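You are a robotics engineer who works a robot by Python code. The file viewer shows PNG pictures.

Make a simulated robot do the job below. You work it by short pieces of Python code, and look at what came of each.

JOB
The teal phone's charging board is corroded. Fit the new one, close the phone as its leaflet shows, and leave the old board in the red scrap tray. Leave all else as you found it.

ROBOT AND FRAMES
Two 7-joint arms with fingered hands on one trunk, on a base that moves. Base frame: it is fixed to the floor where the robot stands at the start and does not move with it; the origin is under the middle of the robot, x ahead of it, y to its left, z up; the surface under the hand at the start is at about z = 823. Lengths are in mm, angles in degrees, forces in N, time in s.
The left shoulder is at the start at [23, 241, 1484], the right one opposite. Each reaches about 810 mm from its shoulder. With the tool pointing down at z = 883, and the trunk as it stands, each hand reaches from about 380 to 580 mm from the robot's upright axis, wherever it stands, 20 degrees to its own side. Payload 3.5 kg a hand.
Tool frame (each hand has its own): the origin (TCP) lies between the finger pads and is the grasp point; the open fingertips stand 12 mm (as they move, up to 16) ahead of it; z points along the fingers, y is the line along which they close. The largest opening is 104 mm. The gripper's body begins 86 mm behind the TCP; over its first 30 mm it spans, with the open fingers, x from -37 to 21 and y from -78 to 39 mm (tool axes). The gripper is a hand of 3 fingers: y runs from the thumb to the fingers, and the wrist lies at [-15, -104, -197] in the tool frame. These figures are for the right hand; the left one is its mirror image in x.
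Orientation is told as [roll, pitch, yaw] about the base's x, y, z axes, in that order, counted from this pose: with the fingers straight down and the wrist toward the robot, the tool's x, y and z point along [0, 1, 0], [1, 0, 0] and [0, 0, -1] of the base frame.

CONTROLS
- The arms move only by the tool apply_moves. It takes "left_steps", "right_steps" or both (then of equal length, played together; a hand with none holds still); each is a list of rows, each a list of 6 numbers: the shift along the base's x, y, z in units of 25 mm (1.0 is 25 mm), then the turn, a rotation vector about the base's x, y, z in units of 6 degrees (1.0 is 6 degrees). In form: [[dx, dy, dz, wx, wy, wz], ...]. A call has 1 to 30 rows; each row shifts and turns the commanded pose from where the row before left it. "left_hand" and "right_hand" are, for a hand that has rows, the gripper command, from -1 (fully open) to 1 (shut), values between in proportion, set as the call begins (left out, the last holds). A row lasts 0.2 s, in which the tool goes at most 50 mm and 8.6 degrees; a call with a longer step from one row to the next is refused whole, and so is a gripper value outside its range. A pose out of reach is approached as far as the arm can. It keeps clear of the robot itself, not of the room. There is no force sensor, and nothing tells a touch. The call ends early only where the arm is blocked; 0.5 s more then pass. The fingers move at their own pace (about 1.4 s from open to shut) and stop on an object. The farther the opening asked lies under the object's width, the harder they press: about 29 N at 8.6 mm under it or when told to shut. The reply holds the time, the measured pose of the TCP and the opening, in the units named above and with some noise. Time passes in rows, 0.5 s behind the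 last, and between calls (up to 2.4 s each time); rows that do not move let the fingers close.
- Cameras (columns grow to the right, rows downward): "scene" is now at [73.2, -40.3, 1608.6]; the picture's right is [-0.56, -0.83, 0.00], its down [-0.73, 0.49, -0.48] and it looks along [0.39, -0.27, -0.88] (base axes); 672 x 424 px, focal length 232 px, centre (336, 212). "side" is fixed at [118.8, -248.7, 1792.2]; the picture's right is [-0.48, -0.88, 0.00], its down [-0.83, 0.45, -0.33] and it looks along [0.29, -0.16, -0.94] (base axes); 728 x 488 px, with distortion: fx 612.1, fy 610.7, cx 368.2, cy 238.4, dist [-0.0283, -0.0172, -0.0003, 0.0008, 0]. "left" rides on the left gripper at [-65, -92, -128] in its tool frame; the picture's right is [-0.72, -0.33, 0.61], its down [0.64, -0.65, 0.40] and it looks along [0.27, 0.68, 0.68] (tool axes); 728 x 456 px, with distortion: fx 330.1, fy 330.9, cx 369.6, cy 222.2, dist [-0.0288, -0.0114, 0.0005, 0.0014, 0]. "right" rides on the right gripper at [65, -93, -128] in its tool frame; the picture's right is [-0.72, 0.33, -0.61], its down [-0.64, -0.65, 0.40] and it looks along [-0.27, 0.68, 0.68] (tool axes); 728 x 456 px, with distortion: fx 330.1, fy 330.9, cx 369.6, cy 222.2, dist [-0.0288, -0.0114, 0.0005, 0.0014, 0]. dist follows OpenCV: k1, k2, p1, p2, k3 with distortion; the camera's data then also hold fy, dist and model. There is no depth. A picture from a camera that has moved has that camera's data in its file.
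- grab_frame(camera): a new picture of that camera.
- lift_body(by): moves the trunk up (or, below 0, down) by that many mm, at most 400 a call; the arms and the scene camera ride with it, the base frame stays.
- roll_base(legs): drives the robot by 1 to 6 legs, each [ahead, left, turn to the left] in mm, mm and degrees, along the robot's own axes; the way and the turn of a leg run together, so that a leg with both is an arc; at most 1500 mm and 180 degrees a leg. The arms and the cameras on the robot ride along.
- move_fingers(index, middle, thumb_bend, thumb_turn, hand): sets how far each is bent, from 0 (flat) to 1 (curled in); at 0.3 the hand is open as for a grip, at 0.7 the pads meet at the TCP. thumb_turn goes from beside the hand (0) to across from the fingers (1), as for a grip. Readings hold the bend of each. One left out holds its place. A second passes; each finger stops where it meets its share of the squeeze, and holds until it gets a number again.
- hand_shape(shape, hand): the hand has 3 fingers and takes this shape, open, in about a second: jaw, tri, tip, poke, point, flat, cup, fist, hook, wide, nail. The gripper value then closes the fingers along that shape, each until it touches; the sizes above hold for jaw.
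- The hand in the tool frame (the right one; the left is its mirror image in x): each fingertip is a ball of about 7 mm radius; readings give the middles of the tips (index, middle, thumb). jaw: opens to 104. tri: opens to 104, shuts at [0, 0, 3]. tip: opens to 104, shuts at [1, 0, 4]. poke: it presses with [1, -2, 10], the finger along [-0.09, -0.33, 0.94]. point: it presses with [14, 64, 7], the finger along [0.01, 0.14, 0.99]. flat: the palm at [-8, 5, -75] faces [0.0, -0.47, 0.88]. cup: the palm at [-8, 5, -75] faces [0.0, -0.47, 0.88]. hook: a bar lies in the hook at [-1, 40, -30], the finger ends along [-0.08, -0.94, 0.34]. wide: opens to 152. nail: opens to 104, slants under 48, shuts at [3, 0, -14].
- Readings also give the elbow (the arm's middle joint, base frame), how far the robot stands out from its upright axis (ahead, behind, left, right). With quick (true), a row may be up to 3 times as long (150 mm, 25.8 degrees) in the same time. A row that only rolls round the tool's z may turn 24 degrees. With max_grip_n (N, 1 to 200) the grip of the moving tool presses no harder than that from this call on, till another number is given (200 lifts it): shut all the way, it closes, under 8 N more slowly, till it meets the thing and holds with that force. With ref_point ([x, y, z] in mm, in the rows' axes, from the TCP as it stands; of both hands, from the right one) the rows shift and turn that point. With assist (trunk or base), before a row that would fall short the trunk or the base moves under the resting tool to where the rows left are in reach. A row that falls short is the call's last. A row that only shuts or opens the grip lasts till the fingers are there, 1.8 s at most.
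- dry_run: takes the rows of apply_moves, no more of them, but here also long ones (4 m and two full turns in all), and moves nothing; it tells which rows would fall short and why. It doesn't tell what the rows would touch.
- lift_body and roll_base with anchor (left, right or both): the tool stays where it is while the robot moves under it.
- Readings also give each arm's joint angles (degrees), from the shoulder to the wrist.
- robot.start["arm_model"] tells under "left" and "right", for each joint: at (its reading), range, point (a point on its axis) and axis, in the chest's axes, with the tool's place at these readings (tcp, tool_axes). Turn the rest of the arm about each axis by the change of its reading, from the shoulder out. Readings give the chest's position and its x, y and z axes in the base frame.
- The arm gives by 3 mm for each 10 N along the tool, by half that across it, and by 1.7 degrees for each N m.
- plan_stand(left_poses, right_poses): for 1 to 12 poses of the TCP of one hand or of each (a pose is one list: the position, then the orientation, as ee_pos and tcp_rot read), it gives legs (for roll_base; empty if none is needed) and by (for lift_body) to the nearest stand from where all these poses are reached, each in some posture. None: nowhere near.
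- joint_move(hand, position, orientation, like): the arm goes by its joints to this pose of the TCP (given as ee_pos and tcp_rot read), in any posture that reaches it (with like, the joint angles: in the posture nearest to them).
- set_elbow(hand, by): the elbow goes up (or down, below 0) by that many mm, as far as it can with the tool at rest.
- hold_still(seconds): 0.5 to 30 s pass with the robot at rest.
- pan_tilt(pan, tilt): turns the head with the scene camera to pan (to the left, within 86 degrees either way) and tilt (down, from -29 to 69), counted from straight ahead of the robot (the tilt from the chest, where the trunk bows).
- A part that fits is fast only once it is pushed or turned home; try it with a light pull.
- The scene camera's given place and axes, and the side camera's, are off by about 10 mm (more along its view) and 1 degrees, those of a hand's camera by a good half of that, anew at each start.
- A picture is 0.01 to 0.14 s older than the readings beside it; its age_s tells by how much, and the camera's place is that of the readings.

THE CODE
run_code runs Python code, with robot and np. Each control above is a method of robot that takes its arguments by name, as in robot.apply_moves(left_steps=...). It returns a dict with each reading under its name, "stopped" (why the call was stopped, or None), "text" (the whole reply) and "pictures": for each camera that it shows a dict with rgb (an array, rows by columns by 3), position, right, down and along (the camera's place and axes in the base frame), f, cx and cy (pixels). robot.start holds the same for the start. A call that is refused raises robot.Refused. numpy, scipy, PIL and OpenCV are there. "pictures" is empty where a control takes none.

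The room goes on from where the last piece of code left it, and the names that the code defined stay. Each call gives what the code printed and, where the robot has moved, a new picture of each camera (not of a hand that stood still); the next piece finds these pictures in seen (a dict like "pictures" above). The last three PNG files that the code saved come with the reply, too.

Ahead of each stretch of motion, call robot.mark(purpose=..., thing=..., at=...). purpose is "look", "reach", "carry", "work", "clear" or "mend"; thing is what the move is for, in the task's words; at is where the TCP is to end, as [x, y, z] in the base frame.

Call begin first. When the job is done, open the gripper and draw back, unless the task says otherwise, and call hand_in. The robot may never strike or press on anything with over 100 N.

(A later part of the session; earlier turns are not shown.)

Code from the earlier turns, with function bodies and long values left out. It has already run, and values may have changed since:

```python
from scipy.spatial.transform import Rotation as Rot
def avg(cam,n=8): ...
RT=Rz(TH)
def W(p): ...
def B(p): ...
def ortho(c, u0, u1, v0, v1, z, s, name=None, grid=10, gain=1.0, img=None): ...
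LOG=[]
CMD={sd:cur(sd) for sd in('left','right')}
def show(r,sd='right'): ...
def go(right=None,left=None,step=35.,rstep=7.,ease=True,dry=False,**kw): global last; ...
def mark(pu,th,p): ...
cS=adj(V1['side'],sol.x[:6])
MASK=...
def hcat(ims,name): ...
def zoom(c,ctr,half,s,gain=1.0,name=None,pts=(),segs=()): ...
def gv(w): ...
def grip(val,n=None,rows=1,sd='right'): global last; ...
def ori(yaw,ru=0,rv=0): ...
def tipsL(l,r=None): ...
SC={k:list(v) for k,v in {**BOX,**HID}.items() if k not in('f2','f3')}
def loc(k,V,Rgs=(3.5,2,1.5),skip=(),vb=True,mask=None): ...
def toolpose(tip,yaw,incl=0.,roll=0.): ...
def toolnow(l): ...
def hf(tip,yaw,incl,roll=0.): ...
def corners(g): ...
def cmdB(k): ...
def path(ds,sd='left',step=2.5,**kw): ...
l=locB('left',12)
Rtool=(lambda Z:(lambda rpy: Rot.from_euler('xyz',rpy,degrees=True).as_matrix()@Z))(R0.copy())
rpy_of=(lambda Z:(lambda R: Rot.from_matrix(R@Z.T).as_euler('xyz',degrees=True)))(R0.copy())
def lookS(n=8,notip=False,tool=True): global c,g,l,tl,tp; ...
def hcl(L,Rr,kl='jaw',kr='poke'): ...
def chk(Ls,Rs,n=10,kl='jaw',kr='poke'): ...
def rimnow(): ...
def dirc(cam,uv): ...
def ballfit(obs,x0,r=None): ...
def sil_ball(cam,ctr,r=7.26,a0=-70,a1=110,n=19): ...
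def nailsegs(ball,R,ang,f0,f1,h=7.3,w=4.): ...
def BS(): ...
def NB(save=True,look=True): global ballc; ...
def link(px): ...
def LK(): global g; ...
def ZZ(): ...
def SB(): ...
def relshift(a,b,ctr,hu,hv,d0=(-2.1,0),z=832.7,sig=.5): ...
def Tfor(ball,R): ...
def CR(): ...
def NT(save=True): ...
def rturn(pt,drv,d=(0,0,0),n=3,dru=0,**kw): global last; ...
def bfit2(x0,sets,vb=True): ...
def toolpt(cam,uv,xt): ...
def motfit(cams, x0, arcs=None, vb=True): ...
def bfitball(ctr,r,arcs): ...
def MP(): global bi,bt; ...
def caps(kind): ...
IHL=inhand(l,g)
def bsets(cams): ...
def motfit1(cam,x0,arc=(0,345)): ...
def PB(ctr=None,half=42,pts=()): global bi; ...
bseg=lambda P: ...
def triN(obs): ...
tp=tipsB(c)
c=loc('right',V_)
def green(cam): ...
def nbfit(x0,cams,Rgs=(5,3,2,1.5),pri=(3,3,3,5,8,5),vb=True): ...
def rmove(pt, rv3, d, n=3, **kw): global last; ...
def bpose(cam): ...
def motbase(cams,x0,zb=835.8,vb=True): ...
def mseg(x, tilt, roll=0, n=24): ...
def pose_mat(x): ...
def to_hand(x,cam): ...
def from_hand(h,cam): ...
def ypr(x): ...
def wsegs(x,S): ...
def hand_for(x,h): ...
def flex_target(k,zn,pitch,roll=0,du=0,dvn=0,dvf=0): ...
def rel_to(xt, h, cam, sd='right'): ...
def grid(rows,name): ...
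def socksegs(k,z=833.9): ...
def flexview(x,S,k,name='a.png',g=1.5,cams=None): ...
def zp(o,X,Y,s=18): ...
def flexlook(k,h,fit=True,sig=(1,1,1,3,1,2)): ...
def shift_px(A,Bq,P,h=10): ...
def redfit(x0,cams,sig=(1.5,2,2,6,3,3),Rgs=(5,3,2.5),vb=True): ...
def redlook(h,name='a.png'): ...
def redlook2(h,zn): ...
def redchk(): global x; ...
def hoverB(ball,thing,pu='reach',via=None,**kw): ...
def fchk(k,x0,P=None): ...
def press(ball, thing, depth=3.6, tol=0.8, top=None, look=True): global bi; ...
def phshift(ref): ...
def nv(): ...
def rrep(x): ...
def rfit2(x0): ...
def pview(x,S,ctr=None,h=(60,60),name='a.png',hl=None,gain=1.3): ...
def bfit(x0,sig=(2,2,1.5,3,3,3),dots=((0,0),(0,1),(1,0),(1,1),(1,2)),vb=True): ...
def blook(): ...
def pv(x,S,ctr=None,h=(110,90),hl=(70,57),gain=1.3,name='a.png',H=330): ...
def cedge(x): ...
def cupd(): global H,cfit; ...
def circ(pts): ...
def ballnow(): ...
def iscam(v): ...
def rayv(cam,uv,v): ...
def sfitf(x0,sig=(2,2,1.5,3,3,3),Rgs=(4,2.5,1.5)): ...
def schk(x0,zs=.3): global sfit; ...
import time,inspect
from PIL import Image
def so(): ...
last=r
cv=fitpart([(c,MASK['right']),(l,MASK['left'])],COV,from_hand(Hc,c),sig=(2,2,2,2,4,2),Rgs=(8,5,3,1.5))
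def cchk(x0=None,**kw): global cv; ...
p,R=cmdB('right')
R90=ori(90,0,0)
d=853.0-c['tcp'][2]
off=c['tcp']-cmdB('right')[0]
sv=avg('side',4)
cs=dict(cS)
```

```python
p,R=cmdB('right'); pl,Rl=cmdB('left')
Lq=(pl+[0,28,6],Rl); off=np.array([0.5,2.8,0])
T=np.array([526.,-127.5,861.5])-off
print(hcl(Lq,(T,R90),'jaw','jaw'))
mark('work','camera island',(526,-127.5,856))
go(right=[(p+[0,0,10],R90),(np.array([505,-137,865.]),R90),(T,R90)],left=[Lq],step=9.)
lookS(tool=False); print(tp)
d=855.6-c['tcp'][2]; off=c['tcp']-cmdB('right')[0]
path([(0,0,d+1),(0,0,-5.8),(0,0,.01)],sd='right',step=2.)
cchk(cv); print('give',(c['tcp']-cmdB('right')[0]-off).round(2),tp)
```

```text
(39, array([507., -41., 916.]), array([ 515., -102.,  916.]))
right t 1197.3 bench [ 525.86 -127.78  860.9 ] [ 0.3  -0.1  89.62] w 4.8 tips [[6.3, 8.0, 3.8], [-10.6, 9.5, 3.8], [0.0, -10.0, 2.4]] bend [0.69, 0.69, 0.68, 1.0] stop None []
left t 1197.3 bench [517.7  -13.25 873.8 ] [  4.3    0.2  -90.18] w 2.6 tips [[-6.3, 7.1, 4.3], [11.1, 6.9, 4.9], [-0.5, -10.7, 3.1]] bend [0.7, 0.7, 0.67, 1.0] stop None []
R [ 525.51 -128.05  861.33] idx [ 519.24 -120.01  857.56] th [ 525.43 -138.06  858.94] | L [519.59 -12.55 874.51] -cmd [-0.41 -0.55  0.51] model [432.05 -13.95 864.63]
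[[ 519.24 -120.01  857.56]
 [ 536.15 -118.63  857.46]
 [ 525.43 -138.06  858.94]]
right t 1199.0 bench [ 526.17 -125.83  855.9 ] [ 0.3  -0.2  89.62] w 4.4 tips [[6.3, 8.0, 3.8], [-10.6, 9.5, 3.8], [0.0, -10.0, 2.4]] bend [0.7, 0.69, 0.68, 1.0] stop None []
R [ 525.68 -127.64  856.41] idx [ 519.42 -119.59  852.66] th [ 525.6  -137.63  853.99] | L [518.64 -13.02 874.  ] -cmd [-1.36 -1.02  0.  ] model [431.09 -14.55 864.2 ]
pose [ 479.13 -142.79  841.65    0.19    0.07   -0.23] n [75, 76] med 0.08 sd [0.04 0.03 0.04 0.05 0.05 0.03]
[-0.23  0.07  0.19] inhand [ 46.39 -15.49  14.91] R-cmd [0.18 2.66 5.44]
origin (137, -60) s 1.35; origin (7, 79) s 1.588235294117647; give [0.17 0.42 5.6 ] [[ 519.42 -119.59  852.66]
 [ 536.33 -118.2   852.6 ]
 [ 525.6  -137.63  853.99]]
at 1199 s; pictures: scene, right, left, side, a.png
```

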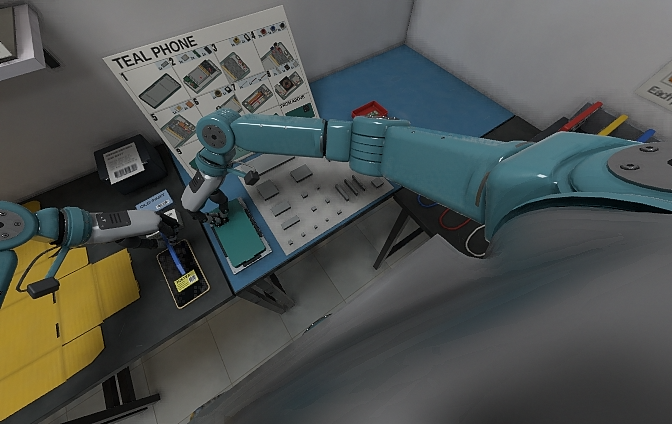

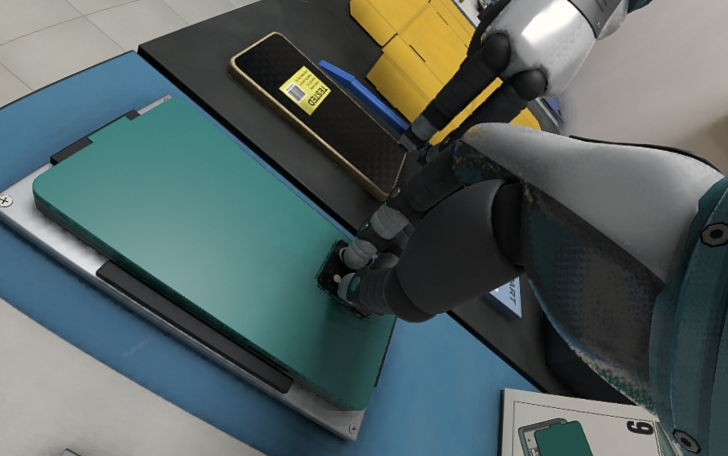

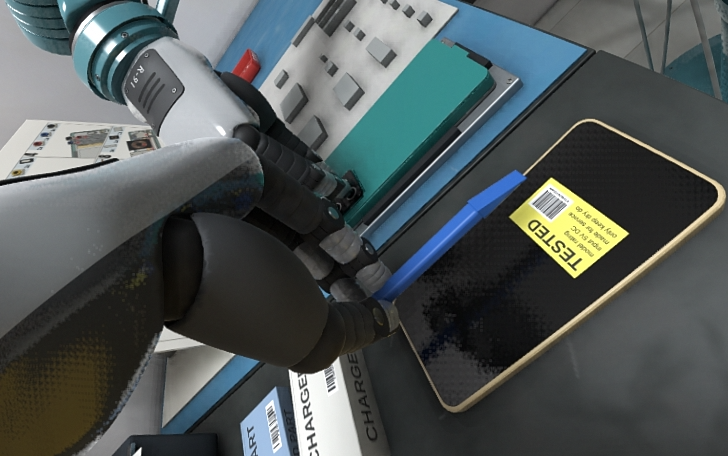

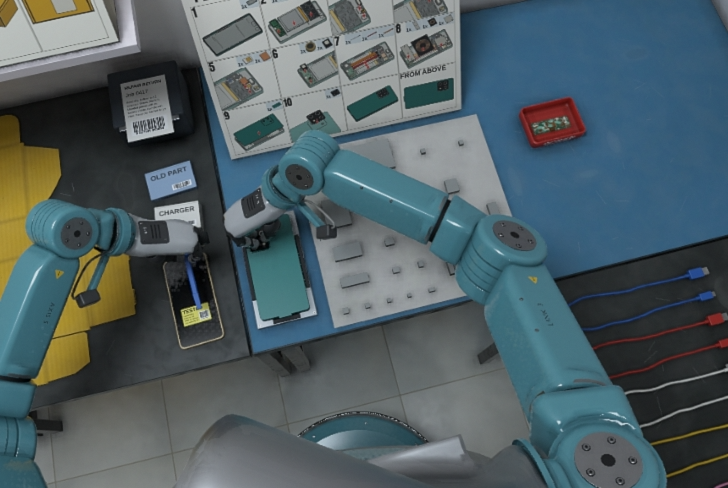

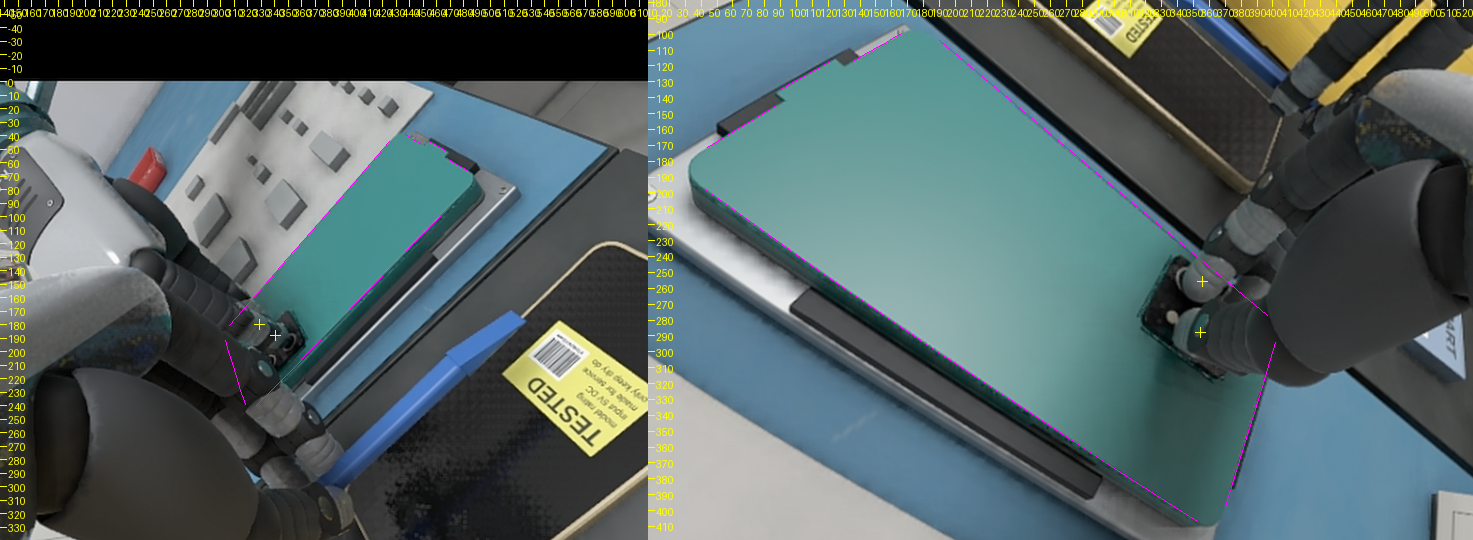

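```python
p,R=cmdB('right')
mark('clear','camera island',(440,-600,940))
go(right=[(p+[0,0,22],R90),(np.array([510,-250,915.]),ori(75,0,0)),(np.array([440,-600,940.]),ori(10,0,0))],step=40.,right_hand=gv(60))
for yw,pt in ((-180,(392,-354,835)),(-170,(400,-335,835)),(-165,(400,-325,835)),(-158,(405,-320,835))):
    go(left=[(np.array([480,-150,900.]),ori(-110,0,0)),(np.array(pt,float)+[0,0,30],ori(yw,0,0)),(np.array(pt,float),ori(yw,0,0))],dry=True,step=60.,rstep=12.)
sv=avg('side',4); cs=dict(cS); cs['rgb']=sv['rgb']; cs['fl']=sv['fl']
ortho(cs,350,680,-480,-90,828.,2.6,'a.png',gain=1.3,grid=20); print(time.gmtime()[3:6])
```

```text
right t 1202.6 bench [ 439.73 -596.79  938.2 ] [ 0.   -0.3   9.72] w 59.1 tips [[5.9, 37.1, 3.9], [-10.8, 37.0, 5.0], [0.3, -38.4, 3.0]] bend [0.47, 0.47, 0.48, 1.0] stop None []
10 left hand would fall short: row 8, 9, 10 (row 8: joint 2 at its end (1 is at the shoulder); short by 27.0 mm and 9.0 degrees; no clear posture reaches the last pose from here; it does with the base 71.0 mm ahead and -71.0 to the left; it does with the tool turned by [-26.0, -15.0, 0.0] degrees about the base axes; with assist the robot looks for a place from which the rows are in reach)
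left fingertips at the last pose, as now bent (base frame): [[283.0, -435.0, 830.0], [278.0, -452.0, 830.0], [299.0, -446.0, 832.0]]
10 left hand would fall short: row 8, 9, 10 (row 8: joint 2 at its end (1 is at the shoulder); short by 4.0 mm and 1.0 degrees; the last pose is in reach with the trunk moved by -200.0 mm; with assist the robot looks for a place from which the rows are in reach)
left fingertips at the last pose, as now bent (base frame): [[294.0, -420.0, 831.0], [293.0, -437.0, 831.0], [312.0, -427.0, 832.0]]
9 left hand would fall short: row 8, 9 (row 8: joint 2 at its end (1 is at the shoulder); short by 23.0 mm and 6.0 degrees; the last pose is in reach with the trunk moved by -150.0 mm; with assist the robot looks for a place from which the rows are in reach)
left fingertips at the last pose, as now bent (base frame): [[296.0, -411.0, 831.0], [296.0, -428.0, 831.0], [314.0, -417.0, 832.0]]
9 left hand would fall short: row 8, 9 (row 8: joint 2 at its end (1 is at the shoulder); short by 10.0 mm and 2.0 degrees; the last pose is in reach with the trunk moved by -150.0 mm; with assist the robot looks for a place from which the rows are in reach)
left fingertips at the last pose, as now bent (base frame): [[302.0, -408.0, 830.0], [304.0, -425.0, 830.0], [320.0, -412.0, 832.0]]
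(16, 18, 29)
at 1203 s; pictures: scene, right, side, a.png
```

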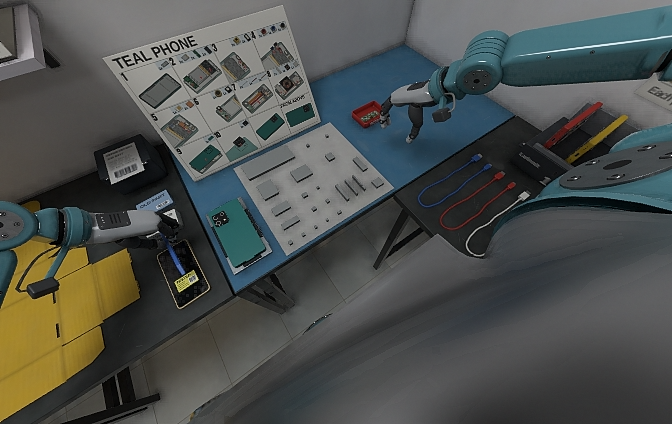

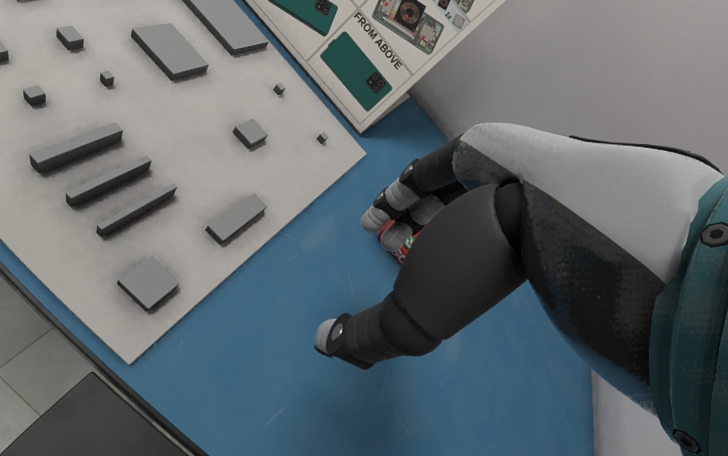

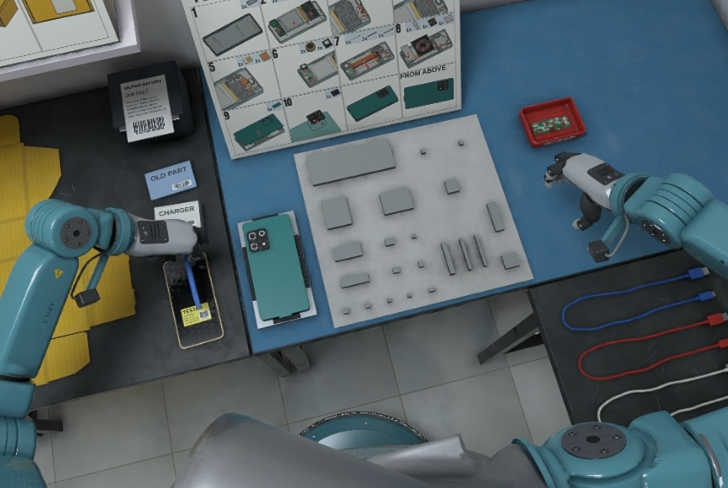

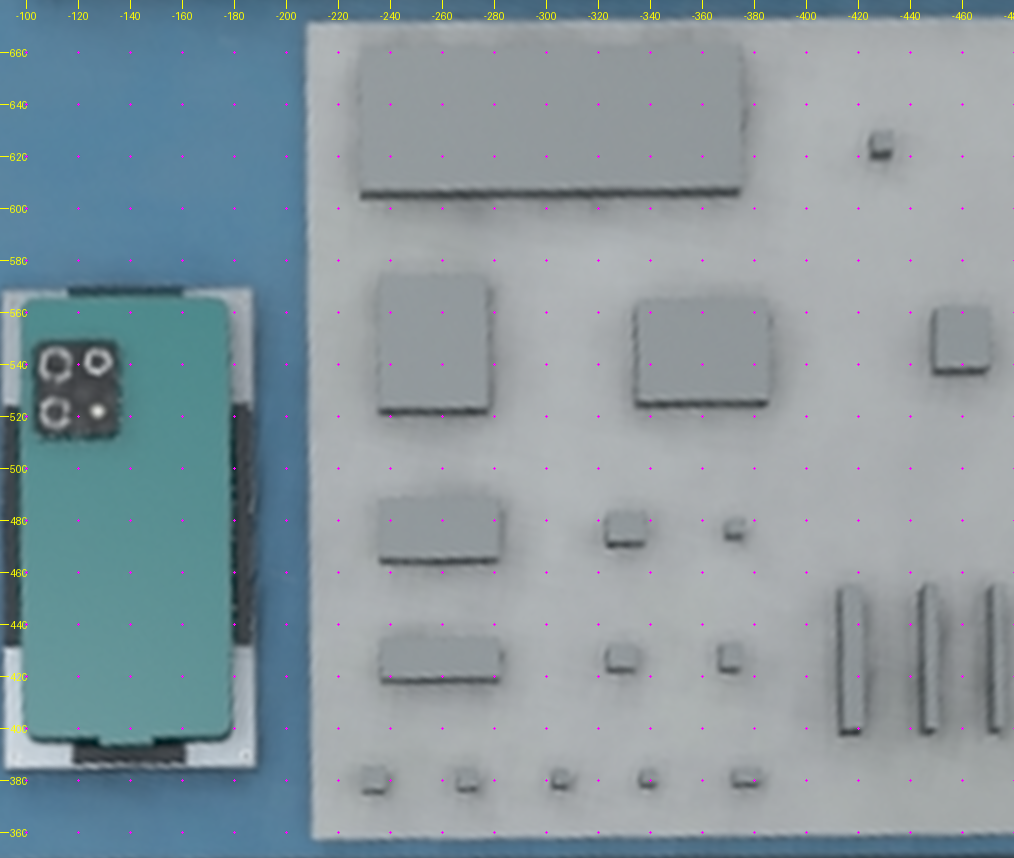

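```python
import io,contextlib
def dr(**k):
    s=io.StringIO()
    with contextlib.redirect_stdout(s): go(dry=True,**k)
    return s.getvalue().split('\n')[0][:170]
for yw,tipu,tv in ((-90,405,-266),(-85,400,-263),(-83,398,-260)):
    for ro in (0,8,-8,15,-15):
        P,Rh=hf(np.array([tipu,tv,823.8]),yw,2.5,ro)
        t=dr(left=[(np.array([480,-150,900.]),ori(-115,0,0)),(P+[0,0,30],Rh),(P,Rh)],step=40.,rstep=8.)
        print(yw,ro,P.round(1),Rh[:,2].round(2),t)
```

```text
-90 0 [ 403.6 -353.2  836.4] [ 0.02 -0.11 -0.99] 14 left hand would fall short: row 11, 12, 13, 14 (row 11: joint 2 at its end (1 is at the shoulder); short by 13.0 mm and 4.0 degrees; no clear posture reaches the last 
-90 8 [ 404.9 -353.2  836.5] [-0.12 -0.11 -0.99] 15 left hand would fall short: row 11, 12, 13, 14 (row 11: joint 2 at its end (1 is at the shoulder); short by 13.0 mm and 4.0 degrees; no clear posture reaches the last 
-90 -8 [ 402.4 -353.2  836.1] [ 0.16 -0.11 -0.98] 15 left hand would fall short: row 13, 14, 15 (row 13: joint 2 at its end (1 is at the shoulder); short by 23.0 mm and 7.0 degrees; no clear posture reaches the last pose
-90 15 [ 406.  -353.2  836.5] [-0.24 -0.1  -0.96] 15 left hand would fall short: row 11, 12, 13, 14, 15 (row 11: joint 2 at its end (1 is at the shoulder); short by 25.0 mm and 8.0 degrees; no clear posture reaches the l
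-90 -15 [ 401.4 -353.2  835.8] [ 0.28 -0.1  -0.96] 15 left hand would fall short: row 13, 14, 15 (row 13: joint 2 at its end (1 is at the shoulder); short by 11.0 mm and 3.0 degrees; the last pose is in reach with the tru
-85 0 [ 406.2 -350.   836.4] [ 0.03 -0.1  -0.99] 14 left hand would fall short: row 11, 12, 13, 14 (row 11: joint 2 at its end (1 is at the shoulder); short by 4.0 mm and 1.0 degrees; the last pose is in reach with the 
-85 8 [ 407.5 -349.9  836.5] [-0.11 -0.12 -0.99] 14 left hand would fall short: row 11, 12, 13, 14 (row 11: joint 2 at its end (1 is at the shoulder); short by 22.0 mm and 6.0 degrees; the last pose is in reach with the
-85 -8 [ 405.  -350.1  836.1] [ 0.16 -0.09 -0.98] 14 left hand would fall short: row 12, 13, 14 (row 12: joint 2 at its end (1 is at the shoulder); short by 14.0 mm and 4.0 degrees; the last pose is in reach with the tru
-85 15 [ 408.6 -349.8  836.5] [-0.23 -0.13 -0.96] 14 left hand would fall short: row 10, 11, 12, 13, 14 (row 10: joint 2 at its end (1 is at the shoulder); short by 9.0 mm and 3.0 degrees; no clear posture reaches the la
-85 -15 [ 404.  -350.2  835.8] [ 0.28 -0.08 -0.96] 14 left hand would fall short: row 13, 14 (row 13: joint 2 at its end (1 is at the shoulder); short by 22.0 mm and 5.0 degrees; the last pose is in reach with the trunk m
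-83 0 [ 407.3 -346.7  836.4] [ 0.03 -0.1  -0.99] 14 left hand would fall short: row 12, 13, 14 (row 12: joint 2 at its end (1 is at the shoulder); short by 25.0 mm and 7.0 degrees; the last pose is in reach with the tru
-83 8 [ 408.5 -346.5  836.5] [-0.11 -0.12 -0.99] 14 left hand would fall short: row 11, 12, 13, 14 (row 11: joint 2 at its end (1 is at the shoulder); short by 17.0 mm and 5.0 degrees; the last pose is in reach with the
-83 -8 [ 406.1 -346.9  836.1] [ 0.17 -0.09 -0.98] 14 left hand would fall short: row 12, 13, 14 (row 12: joint 2 at its end (1 is at the shoulder); short by 9.0 mm and 3.0 degrees; the last pose is in reach with the trun
-83 15 [ 409.6 -346.4  836.5] [-0.23 -0.13 -0.96] 14 left hand would fall short: row 10, 11, 12, 13, 14 (row 10: joint 2 at its end (1 is at the shoulder); short by 6.0 mm and 2.0 degrees; the last pose is in reach with 
-83 -15 [ 405.1 -347.   835.8] [ 0.29 -0.07 -0.96] 14 left hand would fall short: row 13, 14 (row 13: joint 2 at its end (1 is at the shoulder); short by 20.0 mm and 4.0 degrees; the last pose is in reach with the trunk m
at 1203 s; pictures: scene, side
```

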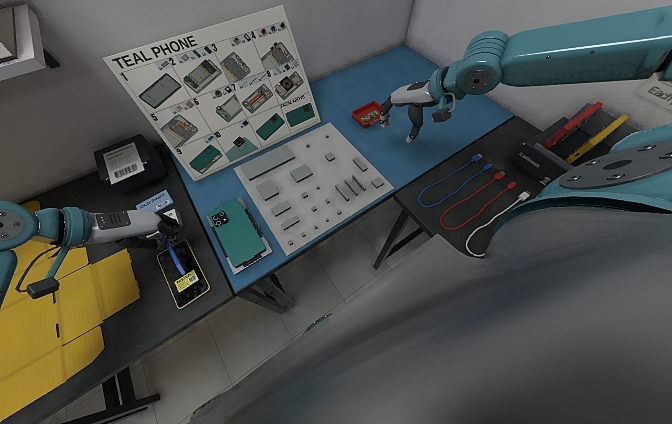

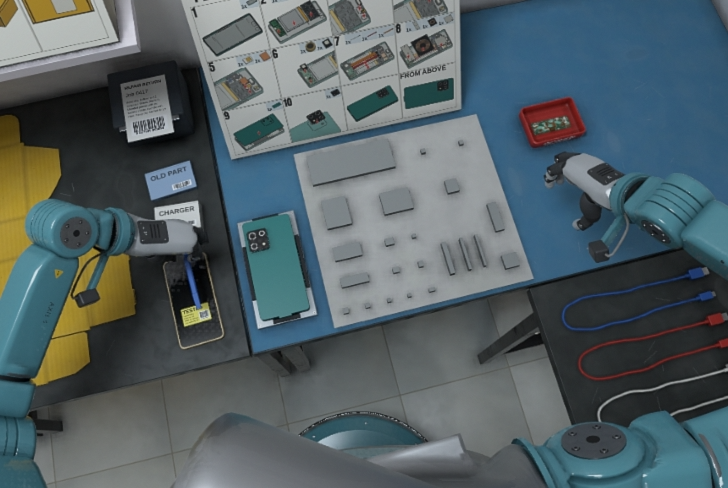

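```python
print(last['text'][:1800])
print({k:v for k,v in last.items() if k not in('text','pictures','left','right')}.keys())
P,Rh=hf(np.array([404,-266,823.8]),-89,2.5,0); print(P,rpy_of(Rh))
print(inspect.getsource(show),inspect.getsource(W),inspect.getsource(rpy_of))
```

```text
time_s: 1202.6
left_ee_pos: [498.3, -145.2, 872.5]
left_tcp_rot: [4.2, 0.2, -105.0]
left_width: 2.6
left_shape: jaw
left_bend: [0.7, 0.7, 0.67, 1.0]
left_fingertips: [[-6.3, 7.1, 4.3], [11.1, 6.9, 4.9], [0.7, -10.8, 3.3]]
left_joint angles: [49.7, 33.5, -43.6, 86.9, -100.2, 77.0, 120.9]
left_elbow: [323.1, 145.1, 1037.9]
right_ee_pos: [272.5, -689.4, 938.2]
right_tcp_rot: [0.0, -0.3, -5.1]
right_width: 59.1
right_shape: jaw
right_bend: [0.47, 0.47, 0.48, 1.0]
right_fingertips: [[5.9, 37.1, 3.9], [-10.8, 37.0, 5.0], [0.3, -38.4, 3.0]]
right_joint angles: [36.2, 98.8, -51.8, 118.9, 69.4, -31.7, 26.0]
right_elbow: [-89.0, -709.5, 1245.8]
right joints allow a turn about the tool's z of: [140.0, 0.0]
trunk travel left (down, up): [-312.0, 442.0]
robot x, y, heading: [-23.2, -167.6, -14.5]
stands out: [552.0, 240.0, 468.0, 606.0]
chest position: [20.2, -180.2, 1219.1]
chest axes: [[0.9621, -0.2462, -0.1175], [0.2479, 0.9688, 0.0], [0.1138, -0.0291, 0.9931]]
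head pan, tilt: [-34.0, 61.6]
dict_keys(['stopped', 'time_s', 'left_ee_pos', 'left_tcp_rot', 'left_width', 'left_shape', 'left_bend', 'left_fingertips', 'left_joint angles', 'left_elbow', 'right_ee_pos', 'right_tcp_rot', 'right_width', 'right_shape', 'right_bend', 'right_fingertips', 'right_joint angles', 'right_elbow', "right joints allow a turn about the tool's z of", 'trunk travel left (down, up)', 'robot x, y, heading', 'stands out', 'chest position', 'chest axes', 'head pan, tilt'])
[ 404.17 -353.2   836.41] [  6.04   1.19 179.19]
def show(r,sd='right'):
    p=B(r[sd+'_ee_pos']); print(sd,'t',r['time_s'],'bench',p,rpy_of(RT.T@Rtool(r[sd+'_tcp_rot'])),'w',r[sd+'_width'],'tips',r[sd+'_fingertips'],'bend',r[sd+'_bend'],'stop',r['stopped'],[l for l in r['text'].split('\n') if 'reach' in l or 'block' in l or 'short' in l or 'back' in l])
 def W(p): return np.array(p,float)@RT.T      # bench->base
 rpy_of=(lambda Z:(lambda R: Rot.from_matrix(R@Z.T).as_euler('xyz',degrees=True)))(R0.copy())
at 1203 s; pictures: none, as the robot has not moved
```

```python
AX=B(np.array([-23.2,-167.6,0.])); print(AX)
def rz(a): return Rot.from_euler('z',a,degrees=True).as_matrix()
for th in (10,15,20,25,30):
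    Q=rz(th); f=lambda p:AX+Q@(p-AX)
    t=dr(left=[(f(P+[0,15,40]),Q@Rh),(f(P),Q@Rh)],step=40.,rstep=8.)
    print(th,f(P).round(0),t, (AX+Q.T@(cmdB('left')[0]-AX)).round(0),(AX+Q.T@(cmdB('right')[0]-AX)).round(0),(AX+Q.T@(B(last['right_elbow'])-AX)).round(0))
print(robot.plan_stand(left_poses=[list(W(P))+list(rpy_of(RT@Rh))])['text'])
# room on the right: earlier wide pictures
Image.fromarray(avg('scene',3)['rgb'].astype(np.uint8)).resize((1344,848)).save('a.png')
```

```text
[  20.43 -167.96    0.  ]
10 [ 431. -284.  836.] 13 left hand would fall short: row 13 (row 13: joint 2 at its end (1 is at the shoulder); short by 8.0 mm and 0.0 degrees; the last pose is in reach with the trunk moved  [ 539. -101.  874.] [ 359. -666.  940.] [   0. -713. 1246.]
15 [ 439. -248.  836.] 12 every row is in reach [ 543. -147.  874.] [ 314. -694.  940.] [ -47. -710. 1246.]
20 [ 444. -211.  836.] 12 every row is in reach [ 543. -192.  874.] [ 267. -717.  940.] [ -94. -702. 1246.]
25 [ 446. -174.  836.] 11 every row is in reach [ 539. -238.  874.] [ 218. -737.  940.] [-140. -690. 1246.]
30 [ 445. -137.  836.] 10 every row is in reach [ 531. -283.  874.] [ 168. -752.  940.] [-185. -674. 1246.]
legs: [[75.0, -75.0, 0.0]]
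by: -200.0
at 1203 s; pictures: scene, side, a.png
```

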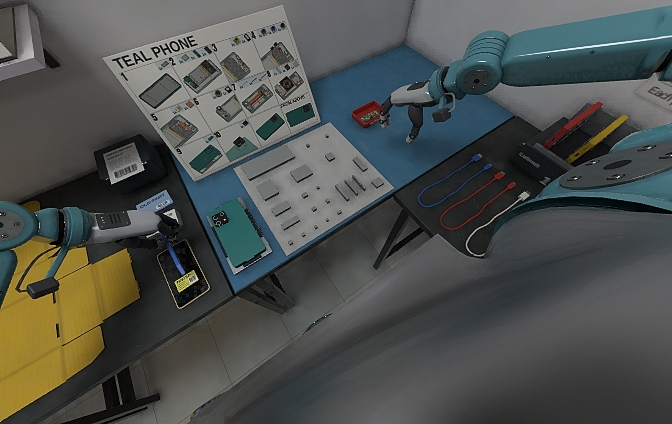

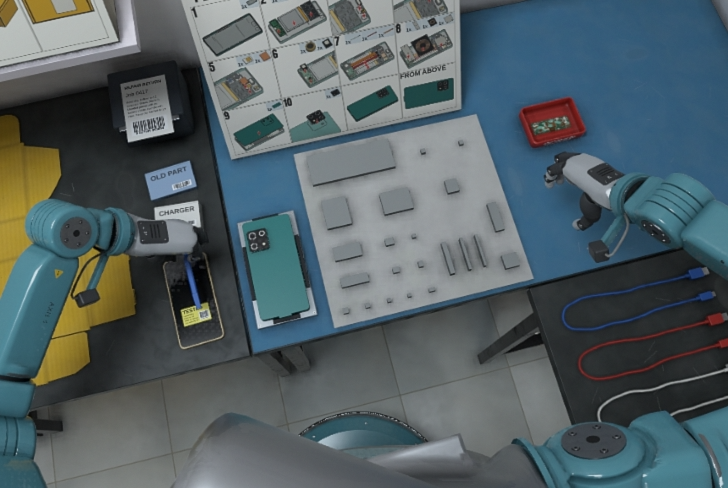

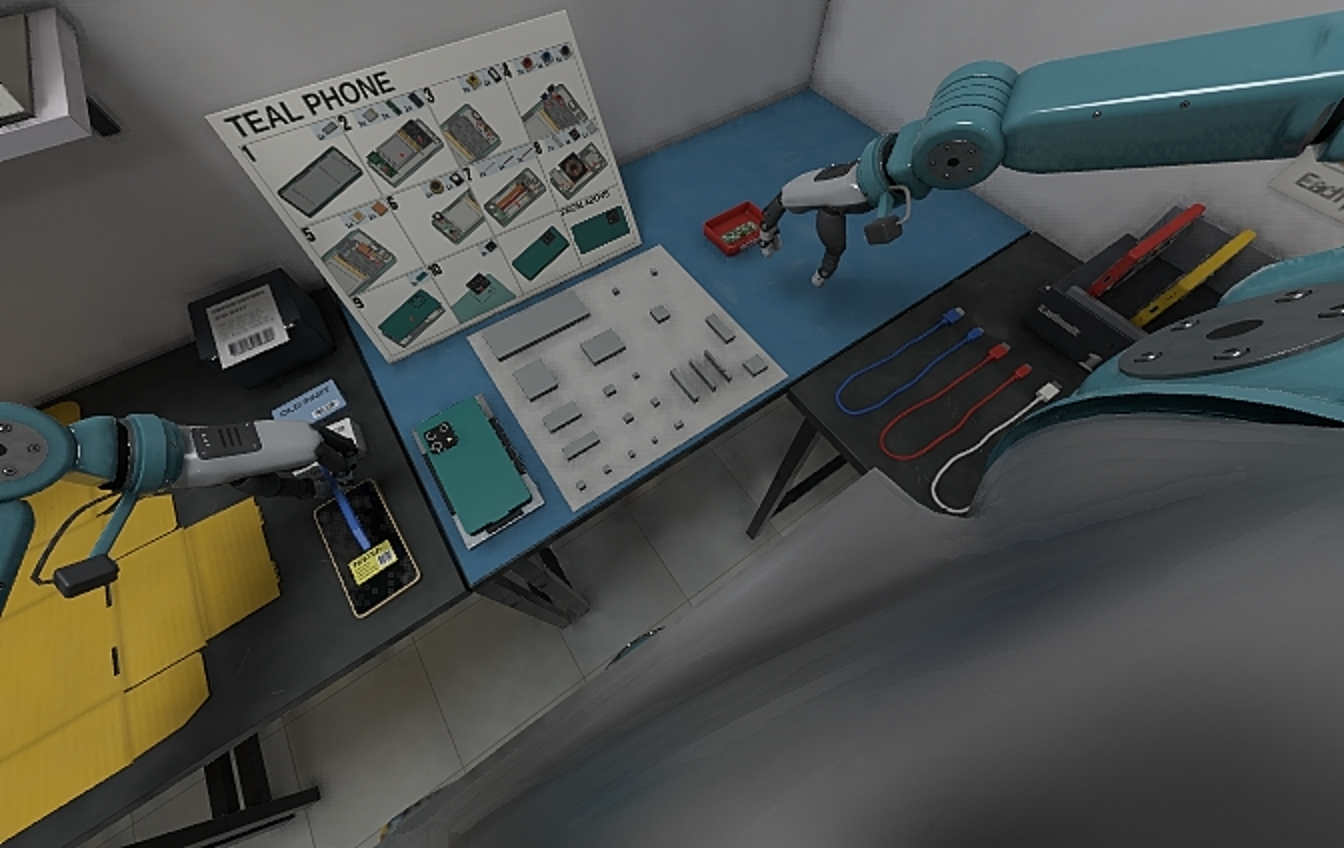

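```python
mark('carry','pry tool',(543,-192,874))
r=robot.roll_base(legs=[[0,0,-20]],anchor='right'); last=r; LOG.append(r)
show(r,'left'); show(r,'right'); print(r['robot x, y, heading'],r['stopped'])
for sd in('left','right'): CMD[sd]=(np.array(r[sd+'_ee_pos'],float),Rtool(r[sd+'_tcp_rot']))
print(dr(left=[(P+[15,25,45],rz(12)@Rh),(P+[0,0,20],Rh),(P,Rh)],step=30.,rstep=8.),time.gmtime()[3:6])
```

```text
left t 1205.9 bench [ 543.55 -195.82  873.6 ] [   4.2     0.1  -110.58] w 2.6 tips [[-6.3, 7.1, 4.3], [11.1, 6.9, 4.9], [0.7, -10.8, 3.3]] bend [0.7, 0.7, 0.67, 1.0] stop None []
right t 1205.9 bench [ 435.55 -601.31  937.9 ] [-0.1   0.4   8.92] w 59.1 tips [[5.9, 37.1, 3.9], [-10.8, 37.0, 5.0], [0.3, -38.4, 3.0]] bend [0.47, 0.47, 0.48, 1.0] stop None []
[-25.1, -171.6, -34.8] None
11 every row is in reach (16, 20, 35)
at 1206 s; pictures: scene, right, left, side
```

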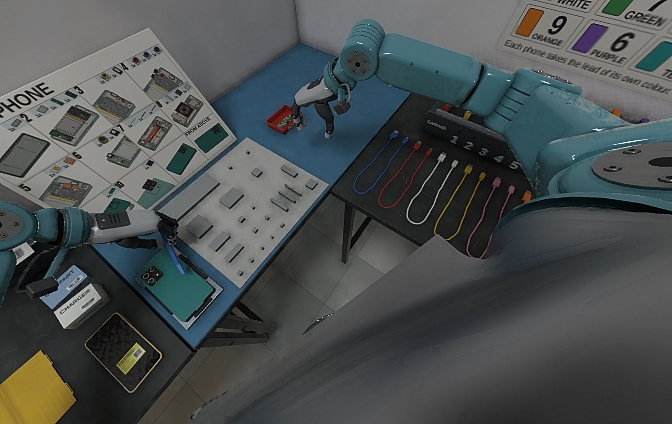

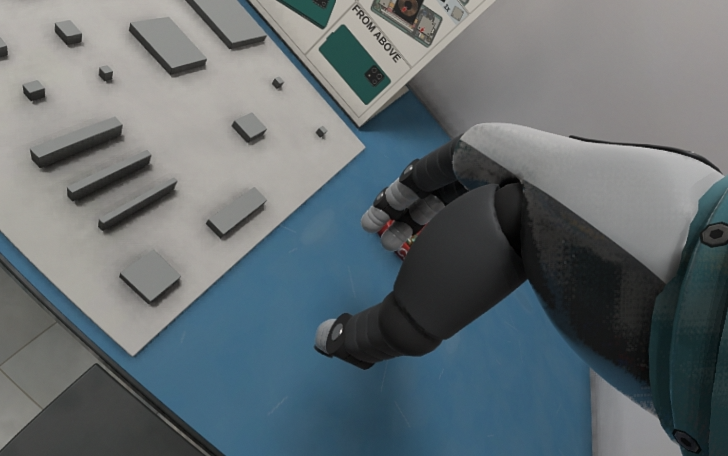

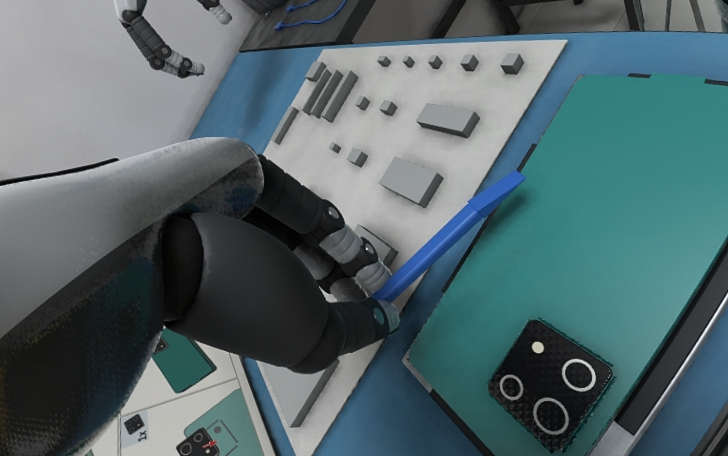

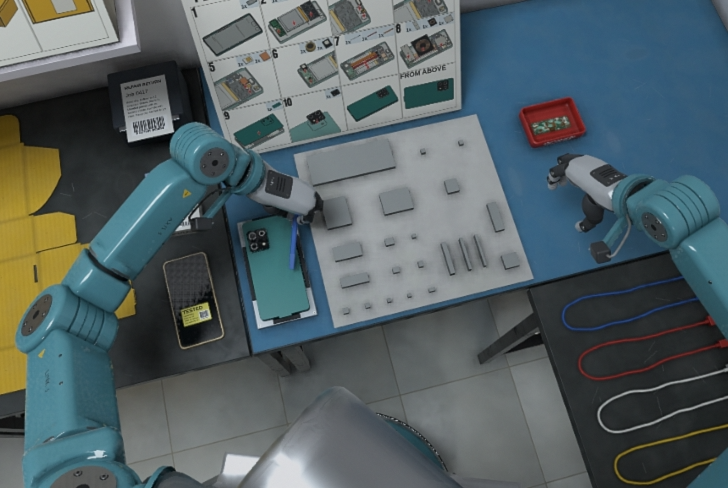

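```python
mark('carry','pry tool',P+[0,0,16])
go(left=[(P+[20,25,36],rz(14)@Rh),(P+[0,0,16],Rh)],step=25.,rstep=7.)
V={k:avg(k,6) for k in('right','left')}
l=loc('left',V,Rgs=(9,6,3.5,2,1.5),mask=MASK['left']); tl=tipsL(l); print(tl,toolnow(l),l['dv'])
g=toolnow(l)
im=ortho(l,360,450,-420,-220,832.2,5,None,gain=1.2); im.save('b.png')
sg=[]
for k_,v_ in SC.items():
    if k_ in('E','s3','s4','n1','n2','f1','D','s1'): 
        u0,u1,v0,v1,z=v_; q=[(u0,v0,z),(u1,v0,z),(u1,v1,z),(u0,v1,z)]; sg+=[(q[i],q[(i+1)%4]) for i in range(4)]
zoom(l,l['tcp'],220,2,gain=1.2,segs=sg,pts=[g[:3]]+list(tl),name='a.png')
```

```text
left t 1209.0 bench [ 404.34 -352.32  853.  ] [  6.     1.3  179.02] w 3.7 tips [[-6.3, 7.1, 4.3], [11.1, 6.9, 4.9], [0.2, -10.6, 2.4]] bend [0.7, 0.7, 0.67, 1.0] stop None []
left n 73 med 0.10 sd [0.12 0.12 0.09] TCP [ 405.39 -354.85  852.91] [  5.97   1.18 179.04] -cmd [ 1.22 -1.65  0.49]
[[ 398.49 -348.91  847.83]
 [ 398.37 -366.28  849.04]
 [ 416.03 -355.48  850.76]] [ 405.44 -267.63  840.41   -1.92    1.9    90.84] [-0.75  1.65  0.53  0.02  0.01 -0.01]
origin (149, 78) s 2;
at 1209 s; pictures: scene, left, side, b.png, a.png
```

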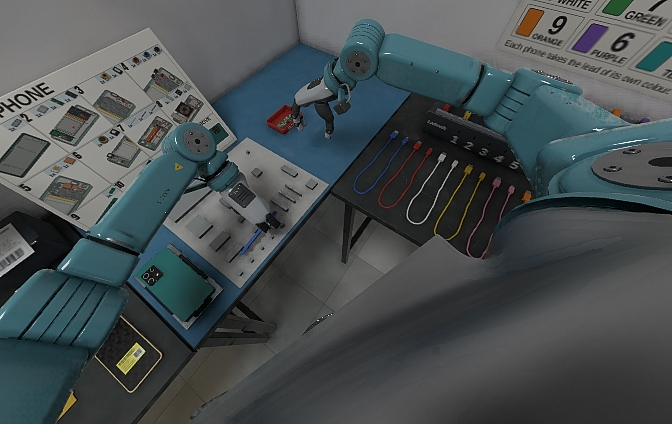

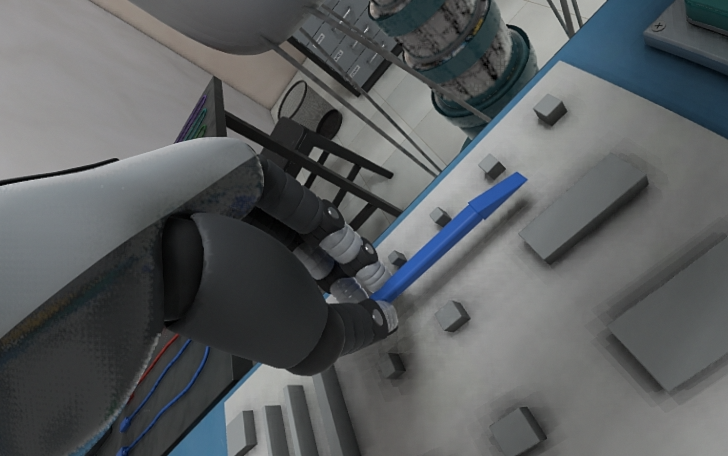

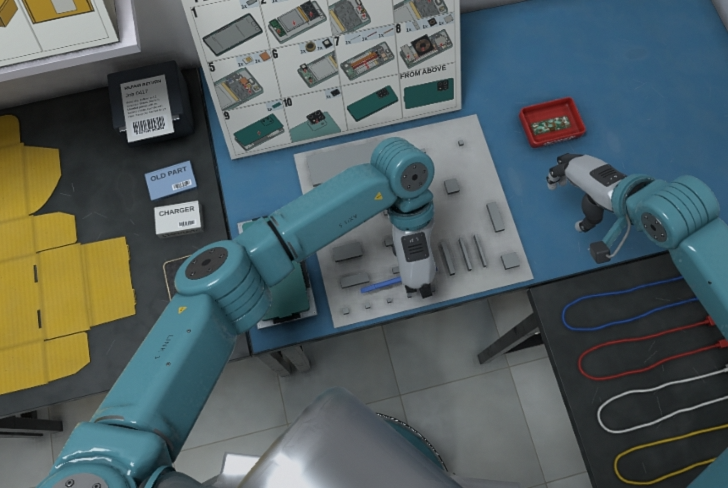

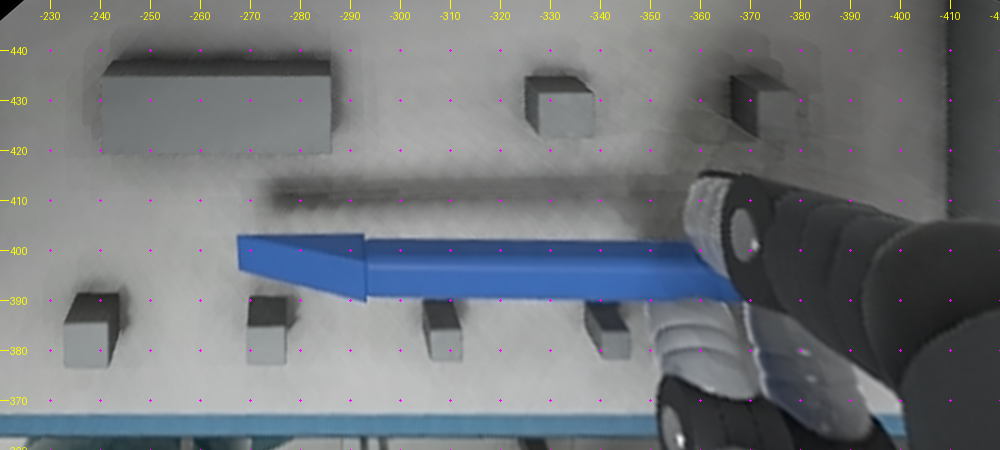

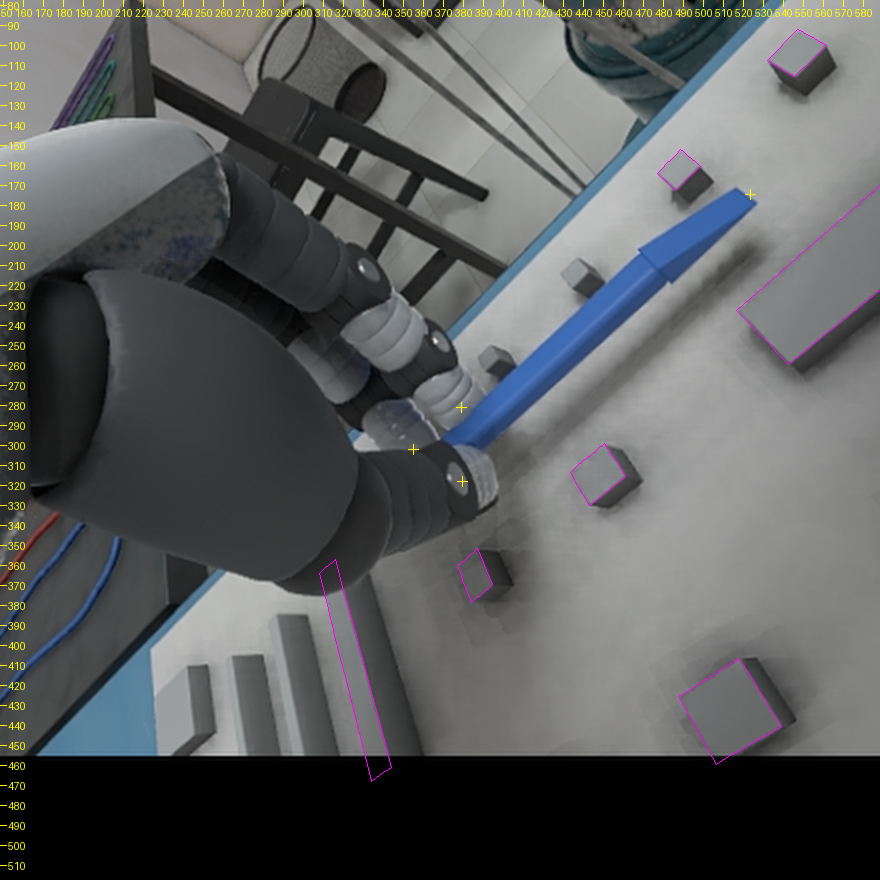

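```python
mark('carry','pry tool',(404.5,-355,836))
path([(-0.8,0,-12),(0,0,-5.0)],sd='left',step=4.)
V={k:avg(k,6) for k in('right','left')}
l=loc('left',V,mask=MASK['left']); tl=tipsL(l); print(tl,toolnow(l))
if toolnow(l)[2]>824.6: path([(0,0,823.6-toolnow(l)[2])],sd='left',step=2.)
mark('clear','pry tool',(404.5,-355,880))
grip(gv(15),rows=3,sd='left')
V={k:avg(k,6) for k in('right','left')}
l=loc('left',V,mask=MASK['left']); tl=tipsL(l); print(tl)
zoom(l,l['tcp']+[0,30,0],130,3,gain=1.2,pts=list(tl),name='a.png')
```

```text
left t 1210.4 bench [ 403.97 -354.07  836.8 ] [  6.2    1.3  179.22] w 3.0 tips [[-6.3, 7.1, 4.3], [11.1, 6.9, 4.9], [0.5, -11.2, 2.5]] bend [0.7, 0.7, 0.67, 1.0] stop None []
left n 51 med 0.06 sd [0.14 0.17 0.18] TCP [ 404.69 -354.04  836.72] [  6.     1.22 179.12] -cmd [ 1.32 -0.84  1.31]
[[ 397.78 -348.12  831.64]
 [ 397.69 -365.48  832.87]
 [ 415.92 -354.97  834.53]] [ 404.63 -266.83  824.18   -1.97    1.9    90.92]
left t 1212.1 bench [ 403.94 -353.56  835.6 ] [  6.1    1.3  179.22] w 15.0 tips [[-6.4, 13.2, 3.1], [11.0, 12.9, 4.0], [0.6, -15.4, 3.0]] bend [0.66, 0.65, 0.64, 1.0] stop None []
left n 21 med 0.19 sd [0.16 0.16 0.15] TCP [ 404.02 -352.7   837.06] [  5.99   1.14 179.01] -cmd [0.65 0.5  1.64]
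[[ 391.   -346.43  833.04]
 [ 390.98 -363.83  833.97]
 [ 419.45 -353.88  834.44]]
origin (282, 127) s 3;
at 1212 s; pictures: scene, left, side, a.png
```

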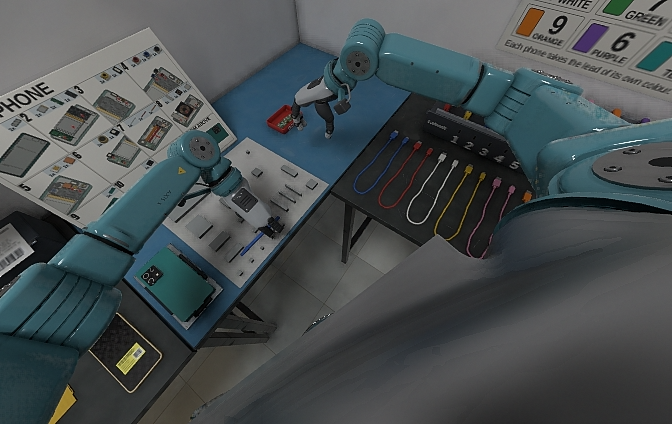

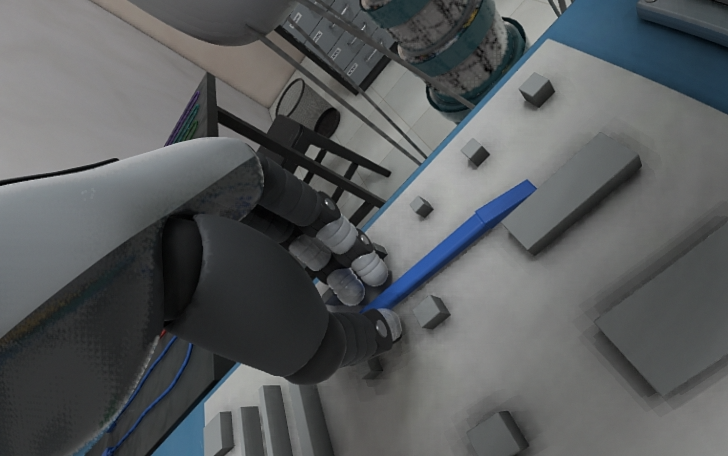

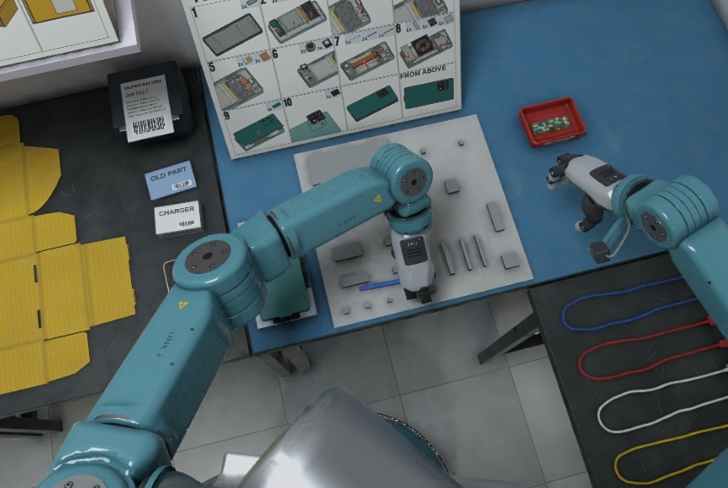

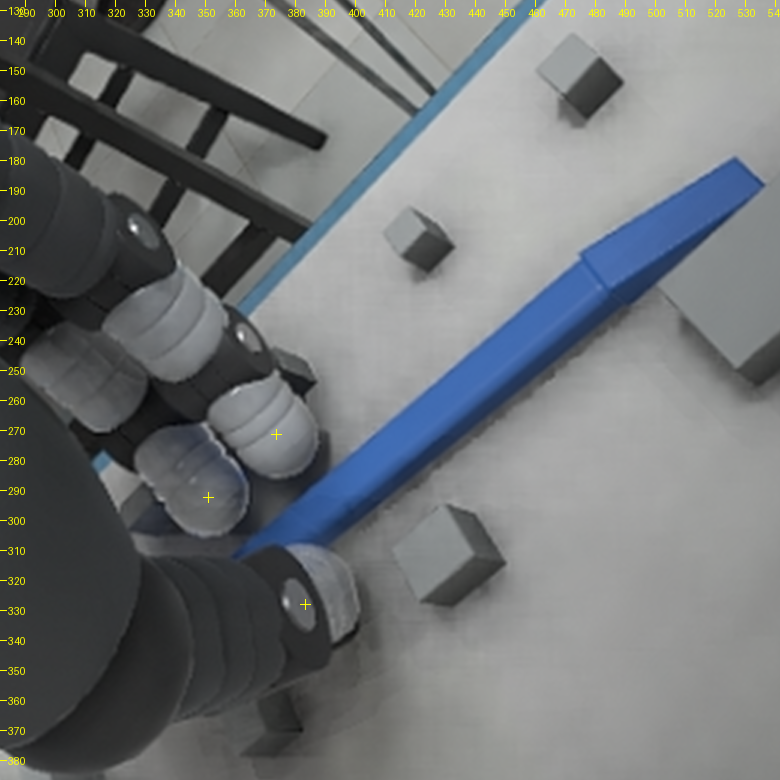

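```python
p,R=cmdB('left')
mark('clear','pry tool',(440,-40,975))
path([(0,0,8),(0,0,22)],sd='left',step=10.)
pr,Rr=cmdB('right')
go(left=[(p+[10,40,80],rz(15)@R),(np.array([440,-40,975.]),ori(-110,0,0))],right=[(pr+[0,0,25],Rr)],step=40.,left_hand=-1.,right_hand=-1.)
sv=avg('side',6); cs=dict(cS); cs['rgb']=sv['rgb']; cs['fl']=sv['fl']
ortho(cs,350,700,-780,-60,828.,2.4,'a.png',gain=1.3,grid=50)
V={k:avg(k,6) for k in('right','left')}
Image.fromarray(V['left']['rgb'].astype(np.uint8)).resize((1456,912),Image.LANCZOS).save('b.png')
print(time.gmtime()[3:6])
```

```text
left t 1213.8 bench [ 403.29 -353.84  864.4 ] [  6.1    1.3  179.22] w 15.8 tips [[-6.2, 14.3, 3.8], [11.2, 15.4, 5.2], [0.1, -14.8, 2.2]] bend [0.64, 0.64, 0.63, 1.0] stop None []
right t 1216.8 bench [ 436.62 -601.86  964.5 ] [-0.1   0.3   8.92] w 101.9 tips [[5.8, 58.1, 2.5], [-10.7, 58.6, 3.9], [0.8, -59.5, 1.6]] bend [0.3, 0.3, 0.32, 0.97] stop None []
left t 1216.8 bench [438.15 -40.61 975.1 ] [   0.2     0.2  -110.08] w 104.0 tips [[-5.8, 58.7, 2.5], [10.8, 59.6, 4.3], [-0.2, -60.3, 2.0]] bend [0.3, 0.3, 0.3, 0.97] stop None []
(16, 22, 7)
at 1217 s; pictures: scene, right, left, side, a.png, b.png
```

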